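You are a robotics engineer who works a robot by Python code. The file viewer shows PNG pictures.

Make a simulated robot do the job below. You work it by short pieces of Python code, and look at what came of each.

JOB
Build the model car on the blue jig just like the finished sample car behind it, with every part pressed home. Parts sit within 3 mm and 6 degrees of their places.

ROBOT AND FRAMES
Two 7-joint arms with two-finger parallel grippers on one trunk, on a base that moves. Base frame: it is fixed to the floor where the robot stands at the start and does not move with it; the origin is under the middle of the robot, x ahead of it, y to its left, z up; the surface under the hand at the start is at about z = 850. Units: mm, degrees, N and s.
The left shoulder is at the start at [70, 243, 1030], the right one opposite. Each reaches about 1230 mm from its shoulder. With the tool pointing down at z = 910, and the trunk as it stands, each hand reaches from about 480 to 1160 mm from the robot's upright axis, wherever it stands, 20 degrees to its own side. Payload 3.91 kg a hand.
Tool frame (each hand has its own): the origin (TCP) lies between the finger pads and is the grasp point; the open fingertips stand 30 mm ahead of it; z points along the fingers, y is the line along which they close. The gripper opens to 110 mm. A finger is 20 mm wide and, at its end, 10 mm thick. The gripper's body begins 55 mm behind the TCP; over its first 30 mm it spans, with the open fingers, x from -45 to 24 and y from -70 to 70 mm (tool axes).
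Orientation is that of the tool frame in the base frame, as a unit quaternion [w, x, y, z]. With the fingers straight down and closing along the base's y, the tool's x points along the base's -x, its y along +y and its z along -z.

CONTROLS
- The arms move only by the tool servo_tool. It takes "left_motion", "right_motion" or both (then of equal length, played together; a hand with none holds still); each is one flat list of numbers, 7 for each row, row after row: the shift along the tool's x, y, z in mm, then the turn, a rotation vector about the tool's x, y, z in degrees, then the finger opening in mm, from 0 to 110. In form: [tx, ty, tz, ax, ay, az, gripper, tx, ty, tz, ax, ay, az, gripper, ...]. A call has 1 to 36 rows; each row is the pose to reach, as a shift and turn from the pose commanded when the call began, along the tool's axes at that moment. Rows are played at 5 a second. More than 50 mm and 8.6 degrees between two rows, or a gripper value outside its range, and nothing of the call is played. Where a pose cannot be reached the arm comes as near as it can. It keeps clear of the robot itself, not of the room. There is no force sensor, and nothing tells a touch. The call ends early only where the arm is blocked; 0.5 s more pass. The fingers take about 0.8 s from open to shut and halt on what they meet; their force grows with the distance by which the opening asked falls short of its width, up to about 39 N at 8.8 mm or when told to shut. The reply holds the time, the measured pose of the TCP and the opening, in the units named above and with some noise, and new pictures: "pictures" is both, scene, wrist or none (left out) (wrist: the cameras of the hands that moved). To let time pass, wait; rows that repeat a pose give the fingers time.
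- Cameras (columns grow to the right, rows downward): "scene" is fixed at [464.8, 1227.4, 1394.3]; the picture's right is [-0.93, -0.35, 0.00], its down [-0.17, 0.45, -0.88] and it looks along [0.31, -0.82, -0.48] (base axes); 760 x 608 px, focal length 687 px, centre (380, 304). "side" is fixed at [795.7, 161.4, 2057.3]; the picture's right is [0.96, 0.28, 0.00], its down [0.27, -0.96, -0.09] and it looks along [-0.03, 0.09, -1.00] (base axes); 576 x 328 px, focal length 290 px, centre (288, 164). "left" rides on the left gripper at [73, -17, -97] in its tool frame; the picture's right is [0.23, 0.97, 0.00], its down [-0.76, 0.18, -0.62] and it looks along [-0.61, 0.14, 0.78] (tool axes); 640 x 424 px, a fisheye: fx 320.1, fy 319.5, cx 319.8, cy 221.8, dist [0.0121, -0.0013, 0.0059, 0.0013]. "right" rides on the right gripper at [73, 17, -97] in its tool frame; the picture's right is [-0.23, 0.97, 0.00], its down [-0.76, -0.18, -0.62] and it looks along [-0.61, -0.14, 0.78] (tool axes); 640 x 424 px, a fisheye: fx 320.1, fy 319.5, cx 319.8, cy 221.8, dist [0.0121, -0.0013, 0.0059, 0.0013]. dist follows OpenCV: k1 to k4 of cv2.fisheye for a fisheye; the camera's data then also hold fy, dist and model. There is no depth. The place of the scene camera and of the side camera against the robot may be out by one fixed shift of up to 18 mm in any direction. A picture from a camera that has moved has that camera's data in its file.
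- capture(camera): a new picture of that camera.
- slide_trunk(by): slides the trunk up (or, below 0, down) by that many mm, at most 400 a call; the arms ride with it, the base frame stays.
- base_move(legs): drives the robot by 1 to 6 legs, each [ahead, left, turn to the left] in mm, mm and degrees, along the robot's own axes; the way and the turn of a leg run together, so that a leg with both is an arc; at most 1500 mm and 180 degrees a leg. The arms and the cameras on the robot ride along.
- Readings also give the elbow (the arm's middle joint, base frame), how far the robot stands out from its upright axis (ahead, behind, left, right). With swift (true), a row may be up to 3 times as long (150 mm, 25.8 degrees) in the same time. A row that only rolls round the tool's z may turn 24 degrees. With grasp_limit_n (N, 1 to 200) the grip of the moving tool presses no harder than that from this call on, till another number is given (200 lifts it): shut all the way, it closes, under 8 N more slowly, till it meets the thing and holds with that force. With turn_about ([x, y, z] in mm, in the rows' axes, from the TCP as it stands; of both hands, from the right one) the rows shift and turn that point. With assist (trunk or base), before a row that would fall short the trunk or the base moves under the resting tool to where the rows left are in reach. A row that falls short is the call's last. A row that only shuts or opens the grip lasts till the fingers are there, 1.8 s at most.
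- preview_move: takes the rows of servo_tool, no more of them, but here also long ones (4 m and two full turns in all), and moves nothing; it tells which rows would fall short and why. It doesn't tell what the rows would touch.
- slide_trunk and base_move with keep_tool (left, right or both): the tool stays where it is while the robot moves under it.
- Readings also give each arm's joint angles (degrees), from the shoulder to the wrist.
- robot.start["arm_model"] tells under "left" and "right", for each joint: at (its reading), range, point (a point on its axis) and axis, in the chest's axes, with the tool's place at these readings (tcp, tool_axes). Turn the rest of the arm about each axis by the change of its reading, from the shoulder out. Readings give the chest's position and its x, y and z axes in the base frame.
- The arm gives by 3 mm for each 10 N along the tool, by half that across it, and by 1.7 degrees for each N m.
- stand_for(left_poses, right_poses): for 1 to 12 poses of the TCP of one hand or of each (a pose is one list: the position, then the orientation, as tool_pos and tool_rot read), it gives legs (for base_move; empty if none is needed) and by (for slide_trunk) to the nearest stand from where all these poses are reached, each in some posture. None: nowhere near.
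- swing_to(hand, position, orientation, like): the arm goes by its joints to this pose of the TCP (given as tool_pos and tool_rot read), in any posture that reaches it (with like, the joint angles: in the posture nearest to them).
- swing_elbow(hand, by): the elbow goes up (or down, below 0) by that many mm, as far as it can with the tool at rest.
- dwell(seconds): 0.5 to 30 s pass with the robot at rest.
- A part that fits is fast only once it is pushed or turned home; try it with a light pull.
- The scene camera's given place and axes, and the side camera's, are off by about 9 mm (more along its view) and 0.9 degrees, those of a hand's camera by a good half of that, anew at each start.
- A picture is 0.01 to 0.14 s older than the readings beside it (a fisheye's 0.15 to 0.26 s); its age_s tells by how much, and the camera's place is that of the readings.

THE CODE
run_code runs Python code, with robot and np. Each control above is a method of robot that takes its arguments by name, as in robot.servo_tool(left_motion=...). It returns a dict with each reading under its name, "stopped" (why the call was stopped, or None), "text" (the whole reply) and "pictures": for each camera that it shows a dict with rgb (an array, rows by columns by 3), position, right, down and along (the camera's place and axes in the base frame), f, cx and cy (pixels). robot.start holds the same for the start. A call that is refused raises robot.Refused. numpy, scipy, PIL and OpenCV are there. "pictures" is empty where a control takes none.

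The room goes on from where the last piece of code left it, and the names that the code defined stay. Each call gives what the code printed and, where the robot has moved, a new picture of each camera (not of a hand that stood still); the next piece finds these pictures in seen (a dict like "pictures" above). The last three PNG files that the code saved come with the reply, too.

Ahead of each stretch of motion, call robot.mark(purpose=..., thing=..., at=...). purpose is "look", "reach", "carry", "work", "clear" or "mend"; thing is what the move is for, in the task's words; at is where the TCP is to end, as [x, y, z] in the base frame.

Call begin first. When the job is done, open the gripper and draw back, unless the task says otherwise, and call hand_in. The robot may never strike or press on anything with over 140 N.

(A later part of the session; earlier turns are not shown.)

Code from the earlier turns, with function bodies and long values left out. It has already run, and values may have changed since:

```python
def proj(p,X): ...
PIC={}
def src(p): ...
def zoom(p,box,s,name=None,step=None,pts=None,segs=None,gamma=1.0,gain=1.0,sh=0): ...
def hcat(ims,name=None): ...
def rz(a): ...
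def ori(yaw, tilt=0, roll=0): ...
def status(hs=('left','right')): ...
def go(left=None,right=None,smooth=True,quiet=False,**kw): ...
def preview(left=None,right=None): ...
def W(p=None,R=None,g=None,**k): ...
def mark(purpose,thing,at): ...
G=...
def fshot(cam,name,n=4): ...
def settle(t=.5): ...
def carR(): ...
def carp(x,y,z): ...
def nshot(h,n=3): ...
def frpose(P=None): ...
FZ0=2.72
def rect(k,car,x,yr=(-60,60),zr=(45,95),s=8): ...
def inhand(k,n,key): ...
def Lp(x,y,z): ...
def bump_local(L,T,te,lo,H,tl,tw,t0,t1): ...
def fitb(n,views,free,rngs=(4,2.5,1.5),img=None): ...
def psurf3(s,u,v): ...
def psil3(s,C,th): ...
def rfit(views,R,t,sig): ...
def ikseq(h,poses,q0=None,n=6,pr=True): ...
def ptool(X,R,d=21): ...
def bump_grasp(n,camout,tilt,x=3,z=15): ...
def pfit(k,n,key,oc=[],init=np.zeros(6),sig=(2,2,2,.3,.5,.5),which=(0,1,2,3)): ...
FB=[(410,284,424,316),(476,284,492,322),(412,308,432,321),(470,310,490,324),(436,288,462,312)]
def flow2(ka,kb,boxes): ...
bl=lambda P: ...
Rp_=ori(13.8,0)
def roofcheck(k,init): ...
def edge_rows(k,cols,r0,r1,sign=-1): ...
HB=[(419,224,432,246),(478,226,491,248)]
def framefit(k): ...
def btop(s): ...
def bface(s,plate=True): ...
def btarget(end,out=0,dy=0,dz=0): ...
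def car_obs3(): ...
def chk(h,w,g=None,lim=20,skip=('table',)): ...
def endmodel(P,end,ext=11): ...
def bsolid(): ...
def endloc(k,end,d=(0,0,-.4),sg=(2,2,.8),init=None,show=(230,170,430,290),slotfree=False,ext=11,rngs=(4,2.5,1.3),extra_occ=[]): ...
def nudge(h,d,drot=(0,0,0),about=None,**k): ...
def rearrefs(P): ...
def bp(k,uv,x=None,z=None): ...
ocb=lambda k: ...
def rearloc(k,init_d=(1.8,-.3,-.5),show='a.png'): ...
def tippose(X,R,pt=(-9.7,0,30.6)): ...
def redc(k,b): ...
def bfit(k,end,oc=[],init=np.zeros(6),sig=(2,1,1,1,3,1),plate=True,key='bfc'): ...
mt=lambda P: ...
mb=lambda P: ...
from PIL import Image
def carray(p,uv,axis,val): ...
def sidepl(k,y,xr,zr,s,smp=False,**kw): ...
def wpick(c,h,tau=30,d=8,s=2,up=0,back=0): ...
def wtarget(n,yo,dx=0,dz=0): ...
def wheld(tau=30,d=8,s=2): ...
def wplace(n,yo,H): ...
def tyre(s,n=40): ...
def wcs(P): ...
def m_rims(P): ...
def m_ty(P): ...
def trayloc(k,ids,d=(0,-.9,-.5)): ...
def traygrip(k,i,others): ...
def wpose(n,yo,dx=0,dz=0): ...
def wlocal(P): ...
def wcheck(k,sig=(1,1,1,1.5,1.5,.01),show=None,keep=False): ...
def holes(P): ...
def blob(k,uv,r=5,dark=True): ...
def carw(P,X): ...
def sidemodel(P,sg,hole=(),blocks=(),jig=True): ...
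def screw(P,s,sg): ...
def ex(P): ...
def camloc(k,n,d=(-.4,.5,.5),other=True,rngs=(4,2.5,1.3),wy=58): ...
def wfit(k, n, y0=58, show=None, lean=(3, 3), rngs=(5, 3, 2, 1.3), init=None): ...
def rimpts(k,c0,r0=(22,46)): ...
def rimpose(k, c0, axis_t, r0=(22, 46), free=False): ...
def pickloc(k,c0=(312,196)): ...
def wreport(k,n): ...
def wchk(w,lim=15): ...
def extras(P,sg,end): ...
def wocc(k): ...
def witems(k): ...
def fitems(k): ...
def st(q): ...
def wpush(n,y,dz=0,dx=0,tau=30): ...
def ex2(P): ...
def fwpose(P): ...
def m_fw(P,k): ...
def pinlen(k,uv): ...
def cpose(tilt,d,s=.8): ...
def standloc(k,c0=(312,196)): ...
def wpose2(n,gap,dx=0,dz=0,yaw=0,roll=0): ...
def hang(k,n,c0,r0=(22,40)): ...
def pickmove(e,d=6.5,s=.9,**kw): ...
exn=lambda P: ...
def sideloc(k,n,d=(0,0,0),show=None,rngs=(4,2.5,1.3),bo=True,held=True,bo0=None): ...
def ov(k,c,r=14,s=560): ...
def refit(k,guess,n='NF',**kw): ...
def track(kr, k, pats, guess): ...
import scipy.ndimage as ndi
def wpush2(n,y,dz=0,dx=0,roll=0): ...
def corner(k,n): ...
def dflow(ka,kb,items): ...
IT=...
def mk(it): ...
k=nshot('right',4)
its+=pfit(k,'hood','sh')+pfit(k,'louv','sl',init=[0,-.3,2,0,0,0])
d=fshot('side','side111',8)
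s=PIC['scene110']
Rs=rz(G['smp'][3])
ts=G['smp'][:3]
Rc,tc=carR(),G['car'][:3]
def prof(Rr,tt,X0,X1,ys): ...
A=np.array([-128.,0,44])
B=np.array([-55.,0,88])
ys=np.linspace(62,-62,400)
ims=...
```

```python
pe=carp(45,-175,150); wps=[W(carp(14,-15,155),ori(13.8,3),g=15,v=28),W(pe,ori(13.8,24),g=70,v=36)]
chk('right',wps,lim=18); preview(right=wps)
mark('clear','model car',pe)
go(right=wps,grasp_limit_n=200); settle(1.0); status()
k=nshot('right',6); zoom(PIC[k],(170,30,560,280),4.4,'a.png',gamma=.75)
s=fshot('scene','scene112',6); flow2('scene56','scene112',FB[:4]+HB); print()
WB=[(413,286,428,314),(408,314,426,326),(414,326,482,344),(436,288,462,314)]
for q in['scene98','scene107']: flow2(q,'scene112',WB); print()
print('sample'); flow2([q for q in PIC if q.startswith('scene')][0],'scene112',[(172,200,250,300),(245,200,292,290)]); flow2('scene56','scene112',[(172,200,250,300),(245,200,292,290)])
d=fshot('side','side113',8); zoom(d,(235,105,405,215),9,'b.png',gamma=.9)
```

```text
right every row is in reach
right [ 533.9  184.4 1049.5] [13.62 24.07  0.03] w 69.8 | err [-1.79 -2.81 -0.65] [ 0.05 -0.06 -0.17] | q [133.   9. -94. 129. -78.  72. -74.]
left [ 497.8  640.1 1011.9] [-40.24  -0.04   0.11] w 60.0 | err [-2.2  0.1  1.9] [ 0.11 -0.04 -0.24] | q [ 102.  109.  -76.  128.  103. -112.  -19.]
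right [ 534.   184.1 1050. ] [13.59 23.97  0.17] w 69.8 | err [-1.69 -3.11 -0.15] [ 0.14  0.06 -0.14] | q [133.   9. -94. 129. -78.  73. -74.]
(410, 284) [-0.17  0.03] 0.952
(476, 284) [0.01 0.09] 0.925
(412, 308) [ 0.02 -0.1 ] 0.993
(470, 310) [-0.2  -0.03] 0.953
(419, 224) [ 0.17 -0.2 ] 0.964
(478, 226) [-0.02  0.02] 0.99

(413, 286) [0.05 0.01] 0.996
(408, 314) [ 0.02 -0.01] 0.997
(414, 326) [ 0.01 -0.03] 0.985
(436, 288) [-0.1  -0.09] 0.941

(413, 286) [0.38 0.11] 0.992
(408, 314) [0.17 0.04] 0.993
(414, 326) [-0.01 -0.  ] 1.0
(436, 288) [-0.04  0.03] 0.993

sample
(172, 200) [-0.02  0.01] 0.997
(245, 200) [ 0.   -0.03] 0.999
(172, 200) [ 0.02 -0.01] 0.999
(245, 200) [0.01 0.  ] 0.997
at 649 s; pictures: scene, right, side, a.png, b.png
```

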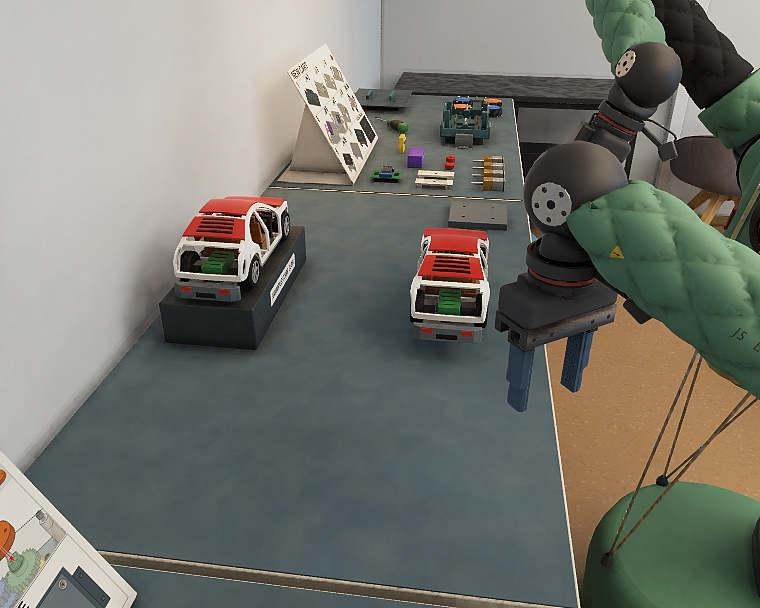

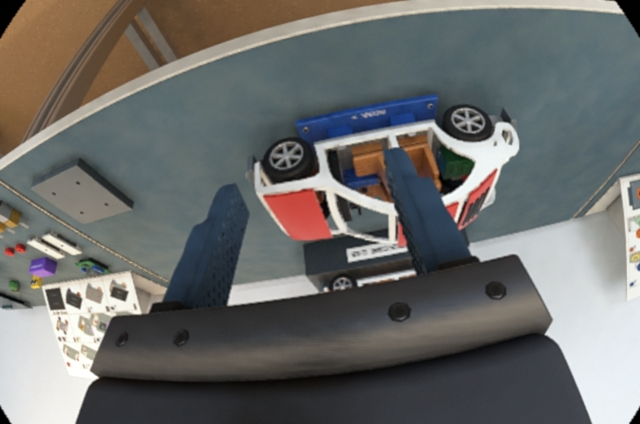

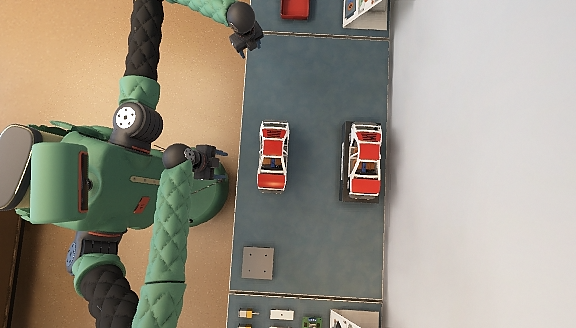

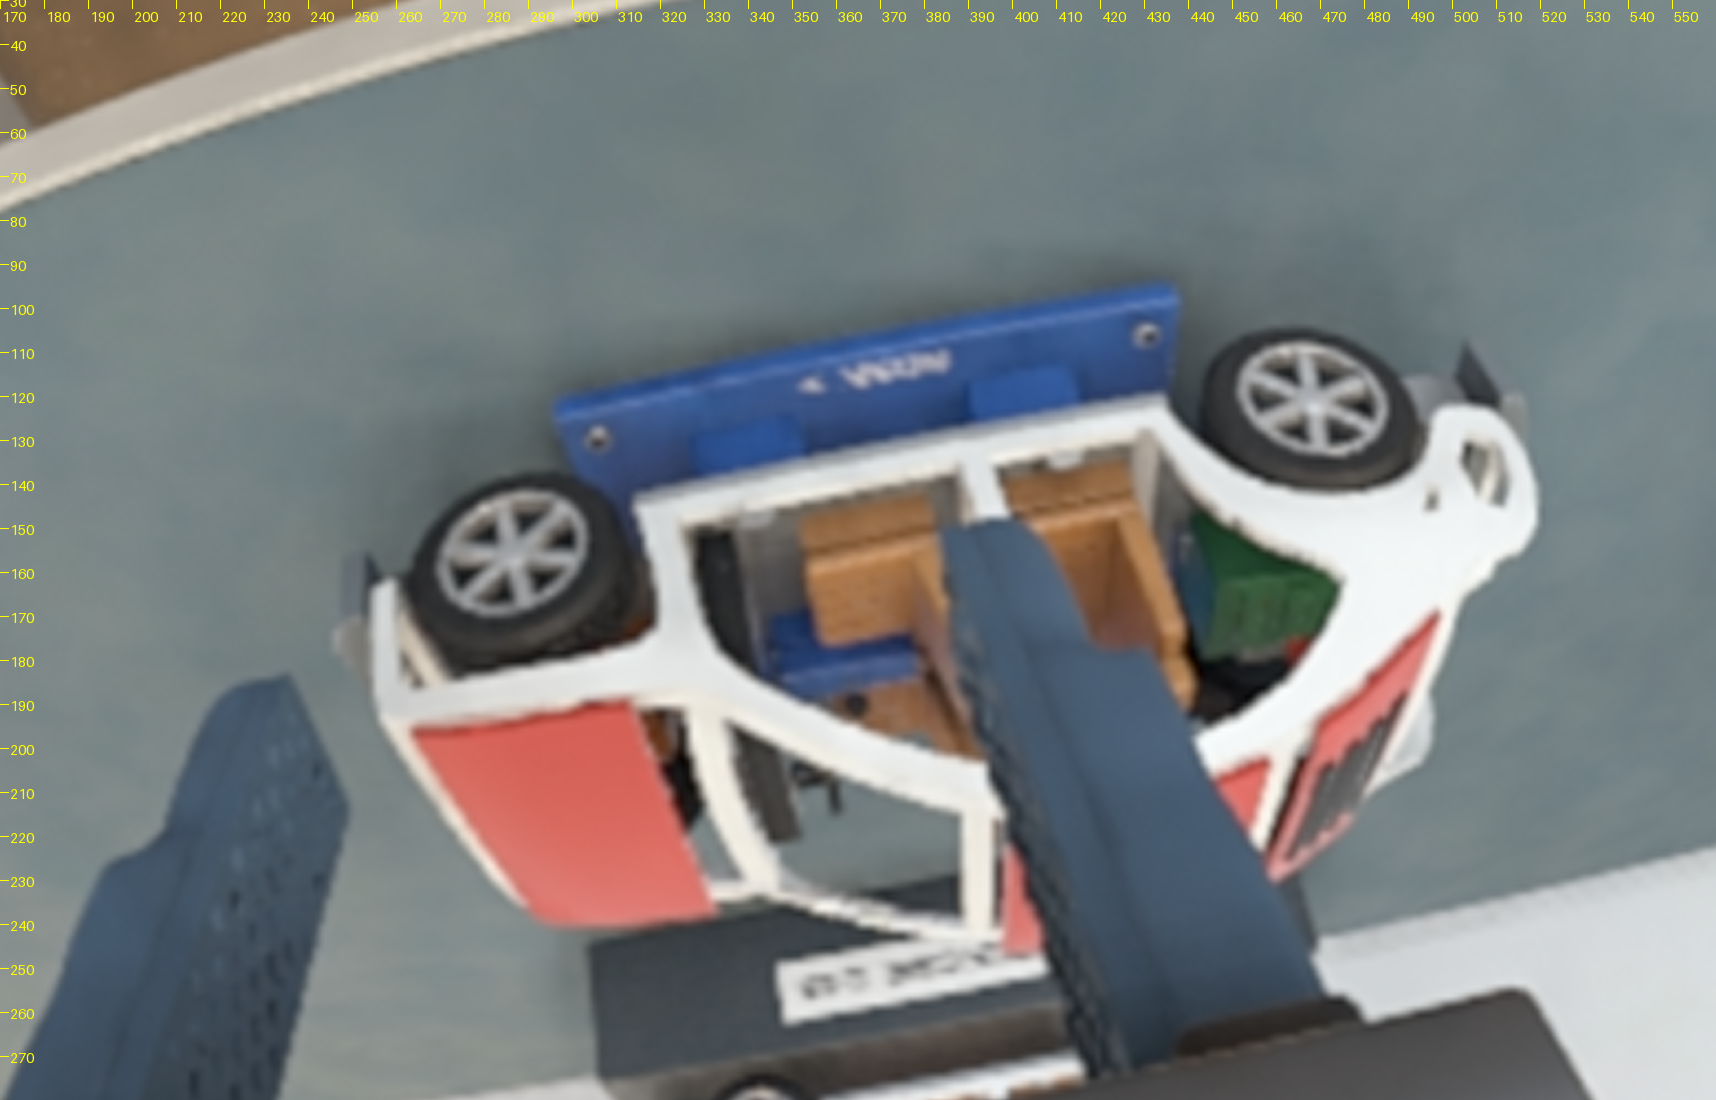

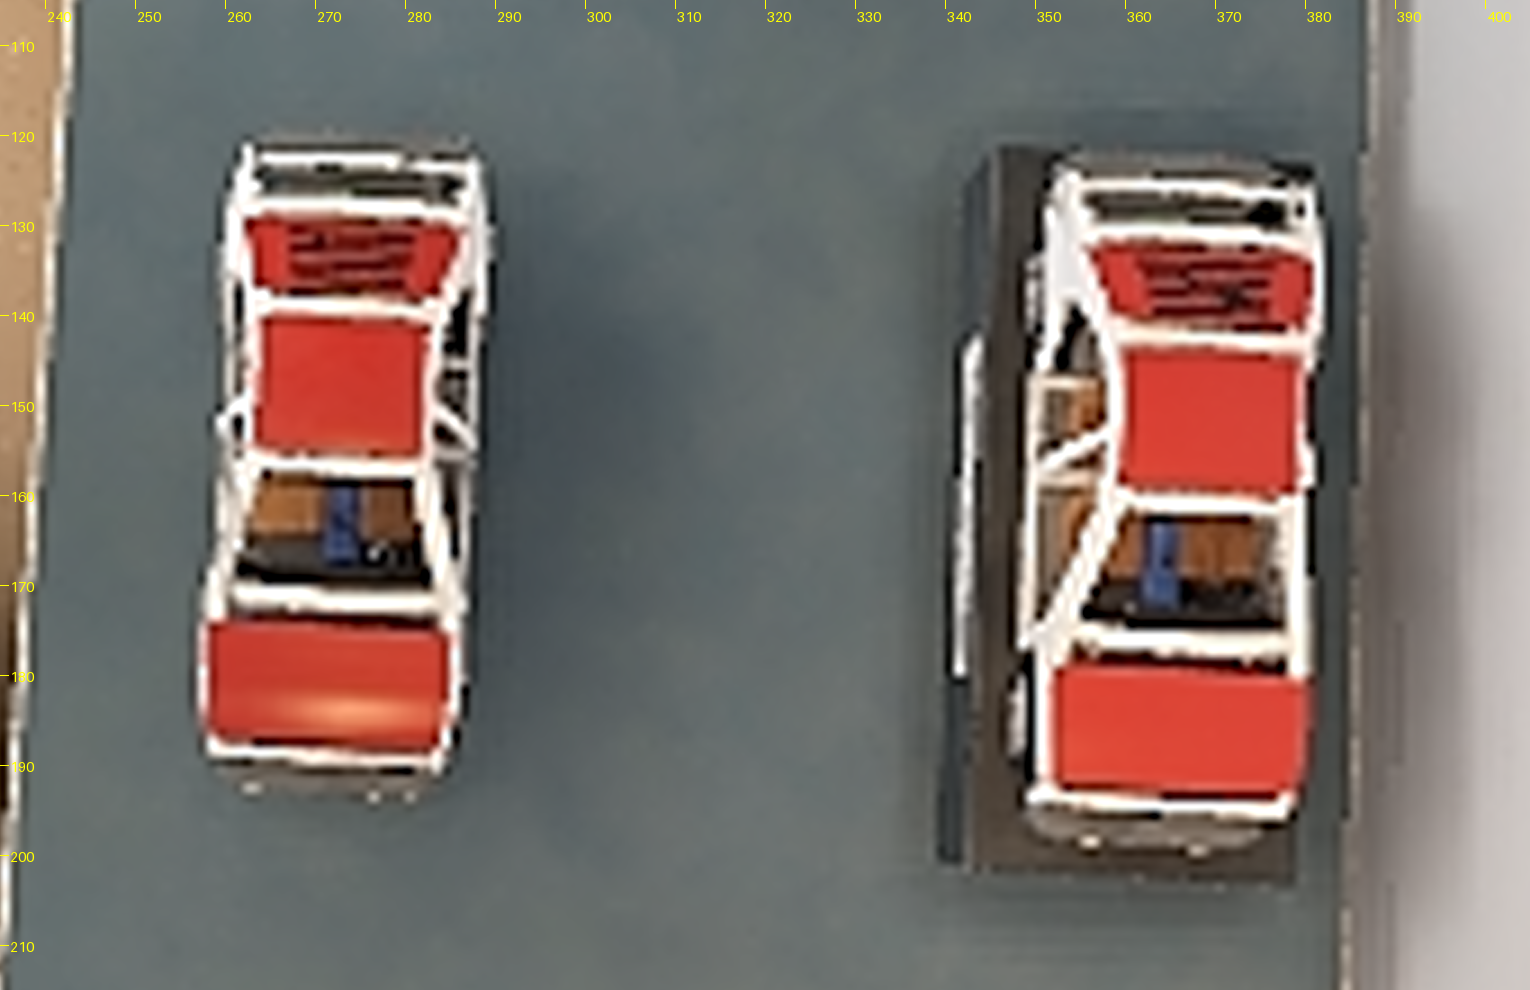

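```python
sideloc(k,'NF',d=(1,.5,.8),held=False,bo=False)
for n in('NF','NR'): hang(k,n,tuple(proj(PIC[k],np.array([wtarget(n,55.3)[1]]))[0]),r0=(8,24))
a0=robot.start['pictures']['scene']['rgb']; a1=np.clip(src(PIC['scene112']),0,255).astype(np.uint8)
hcat([Image.fromarray(np.asarray(a0).astype(np.uint8)),Image.fromarray(a1)]).save('a.png')
b0=robot.start['pictures']['side']['rgb']; b1=np.clip(src(PIC['side113']),0,255).astype(np.uint8)
hcat([Image.fromarray(np.asarray(b0).astype(np.uint8)).crop((200,0,420,328)).resize((660,984),Image.BICUBIC),Image.fromarray(b1).crop((200,0,420,328)).resize((660,984),Image.BICUBIC)]).save('b.png')
zoom(PIC['right352'],(170,60,340,240),7,'c.png',gamma=.5)
```

```text
right353:175/0.21
   v_right353 [ 0.59 -0.95 -3.75  0.02 -0.05  0.09] +- [0.58 0.6  0.51 0.09 0.09 0.12]
vis right353 [ 534.16  184.19 1048.42] [13.67 23.99  0.14] cmd-vis [1.53 3.02 1.72] [-0.12 -0.04  0.08] read-vis [-0.16 -0.09  1.58] [ 0.02  0.03 -0.06]
corner dx -41.16 y 155.79 dz 119.08
rms 0.17 face: dx -1.40 y 57.84 dz 1.47  lean x -0.2 z 0.5 | at mouth dx -1.33 dz 1.30
rms 0.17 face: dx 0.73 y 56.75 dz 1.08  lean x 0.5 z 0.5 | at mouth dx 0.56 dz 0.92
at 649 s; pictures: a.png, b.png, c.png
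```

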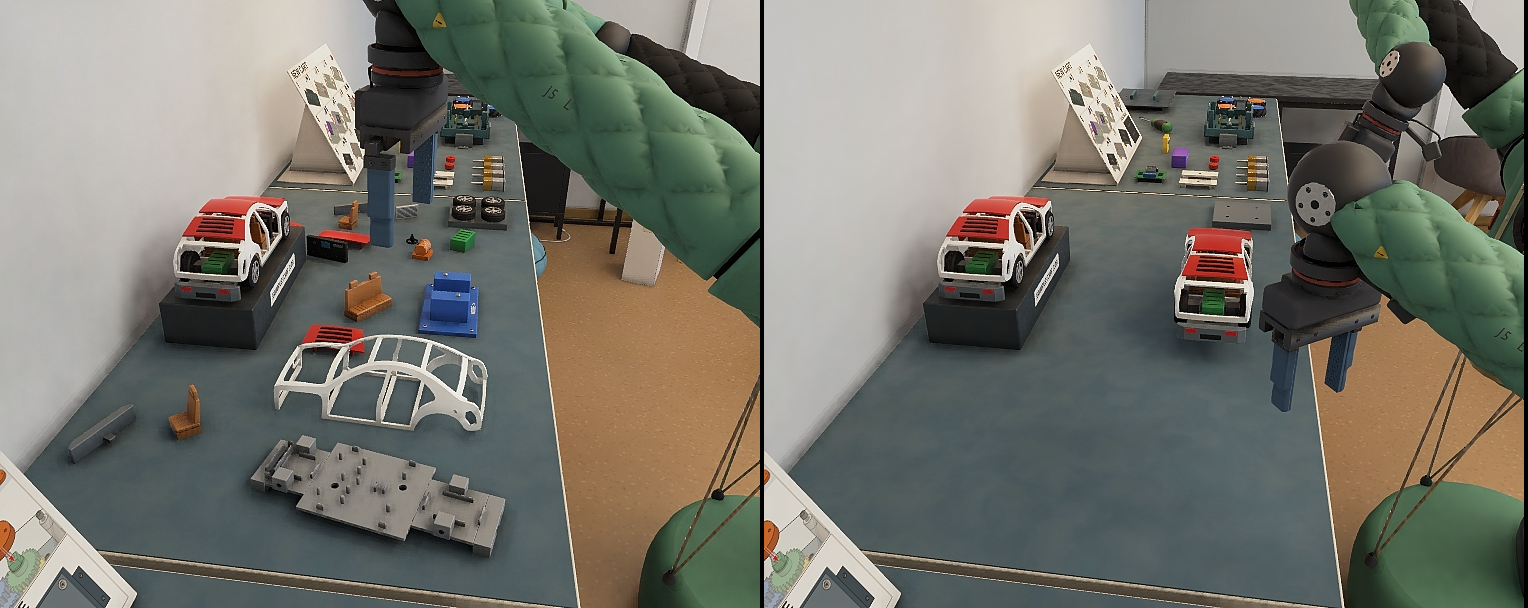

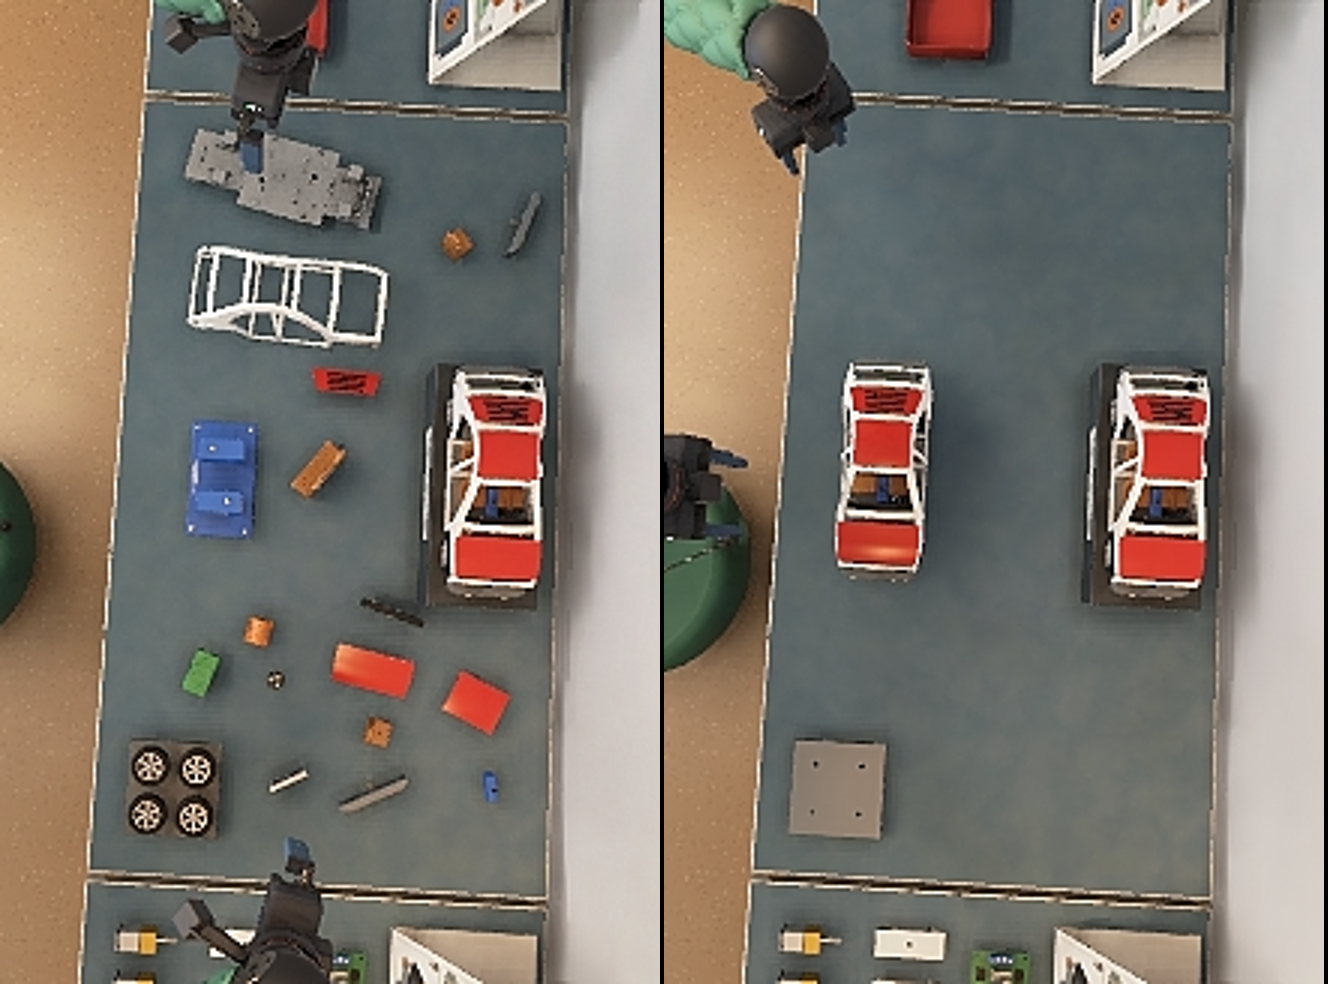

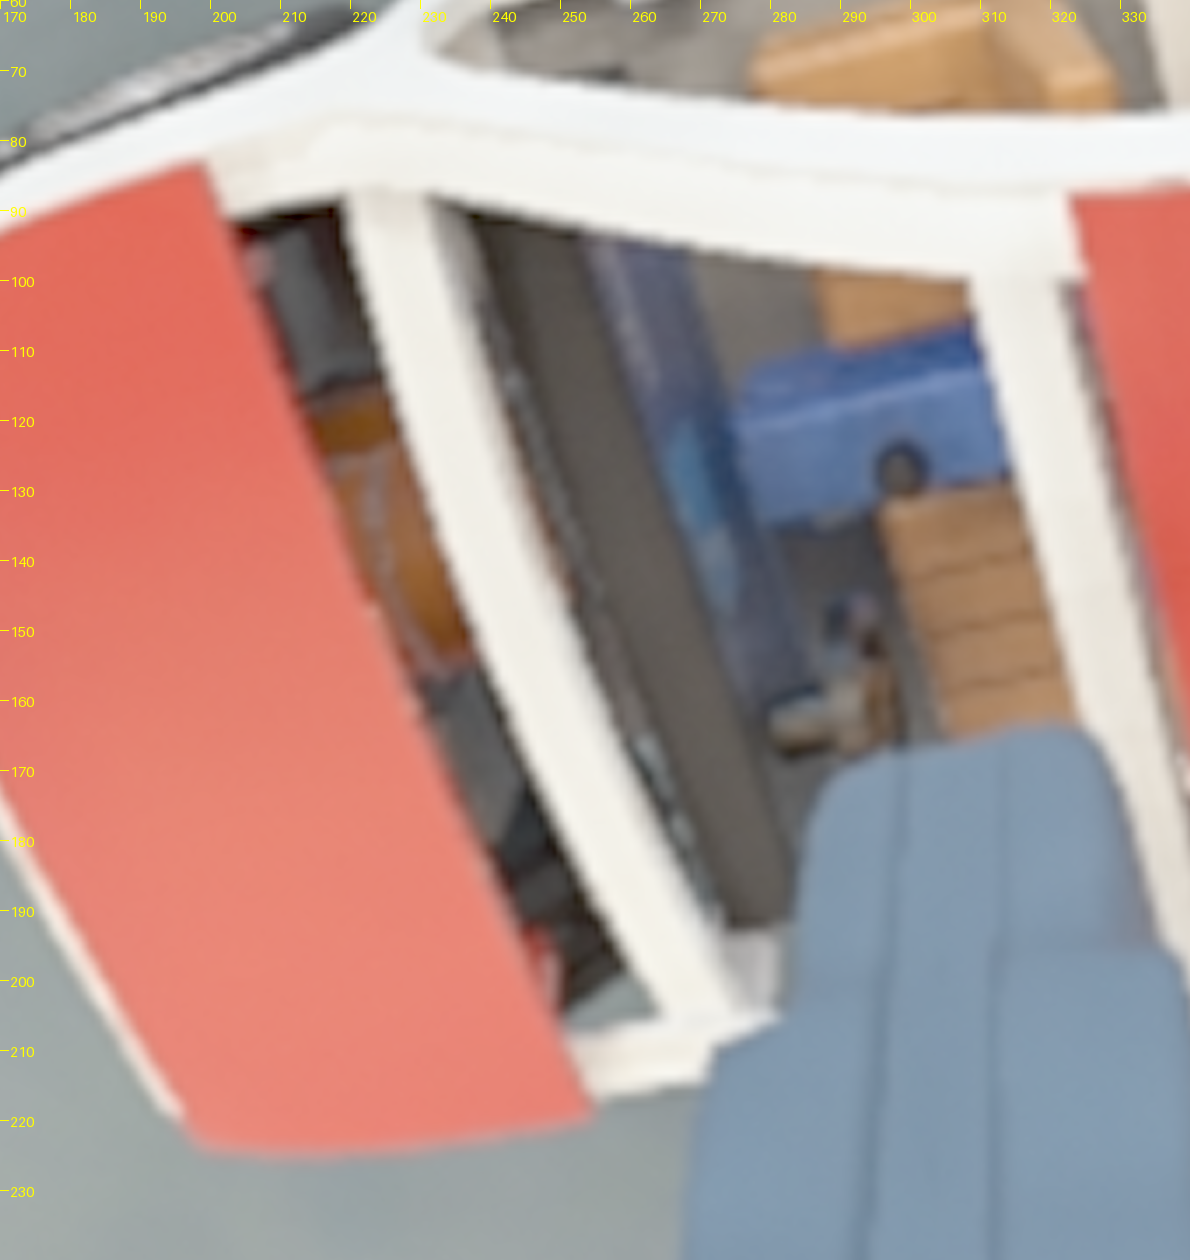

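Request:
hand_in()

```text
Handed in.
```

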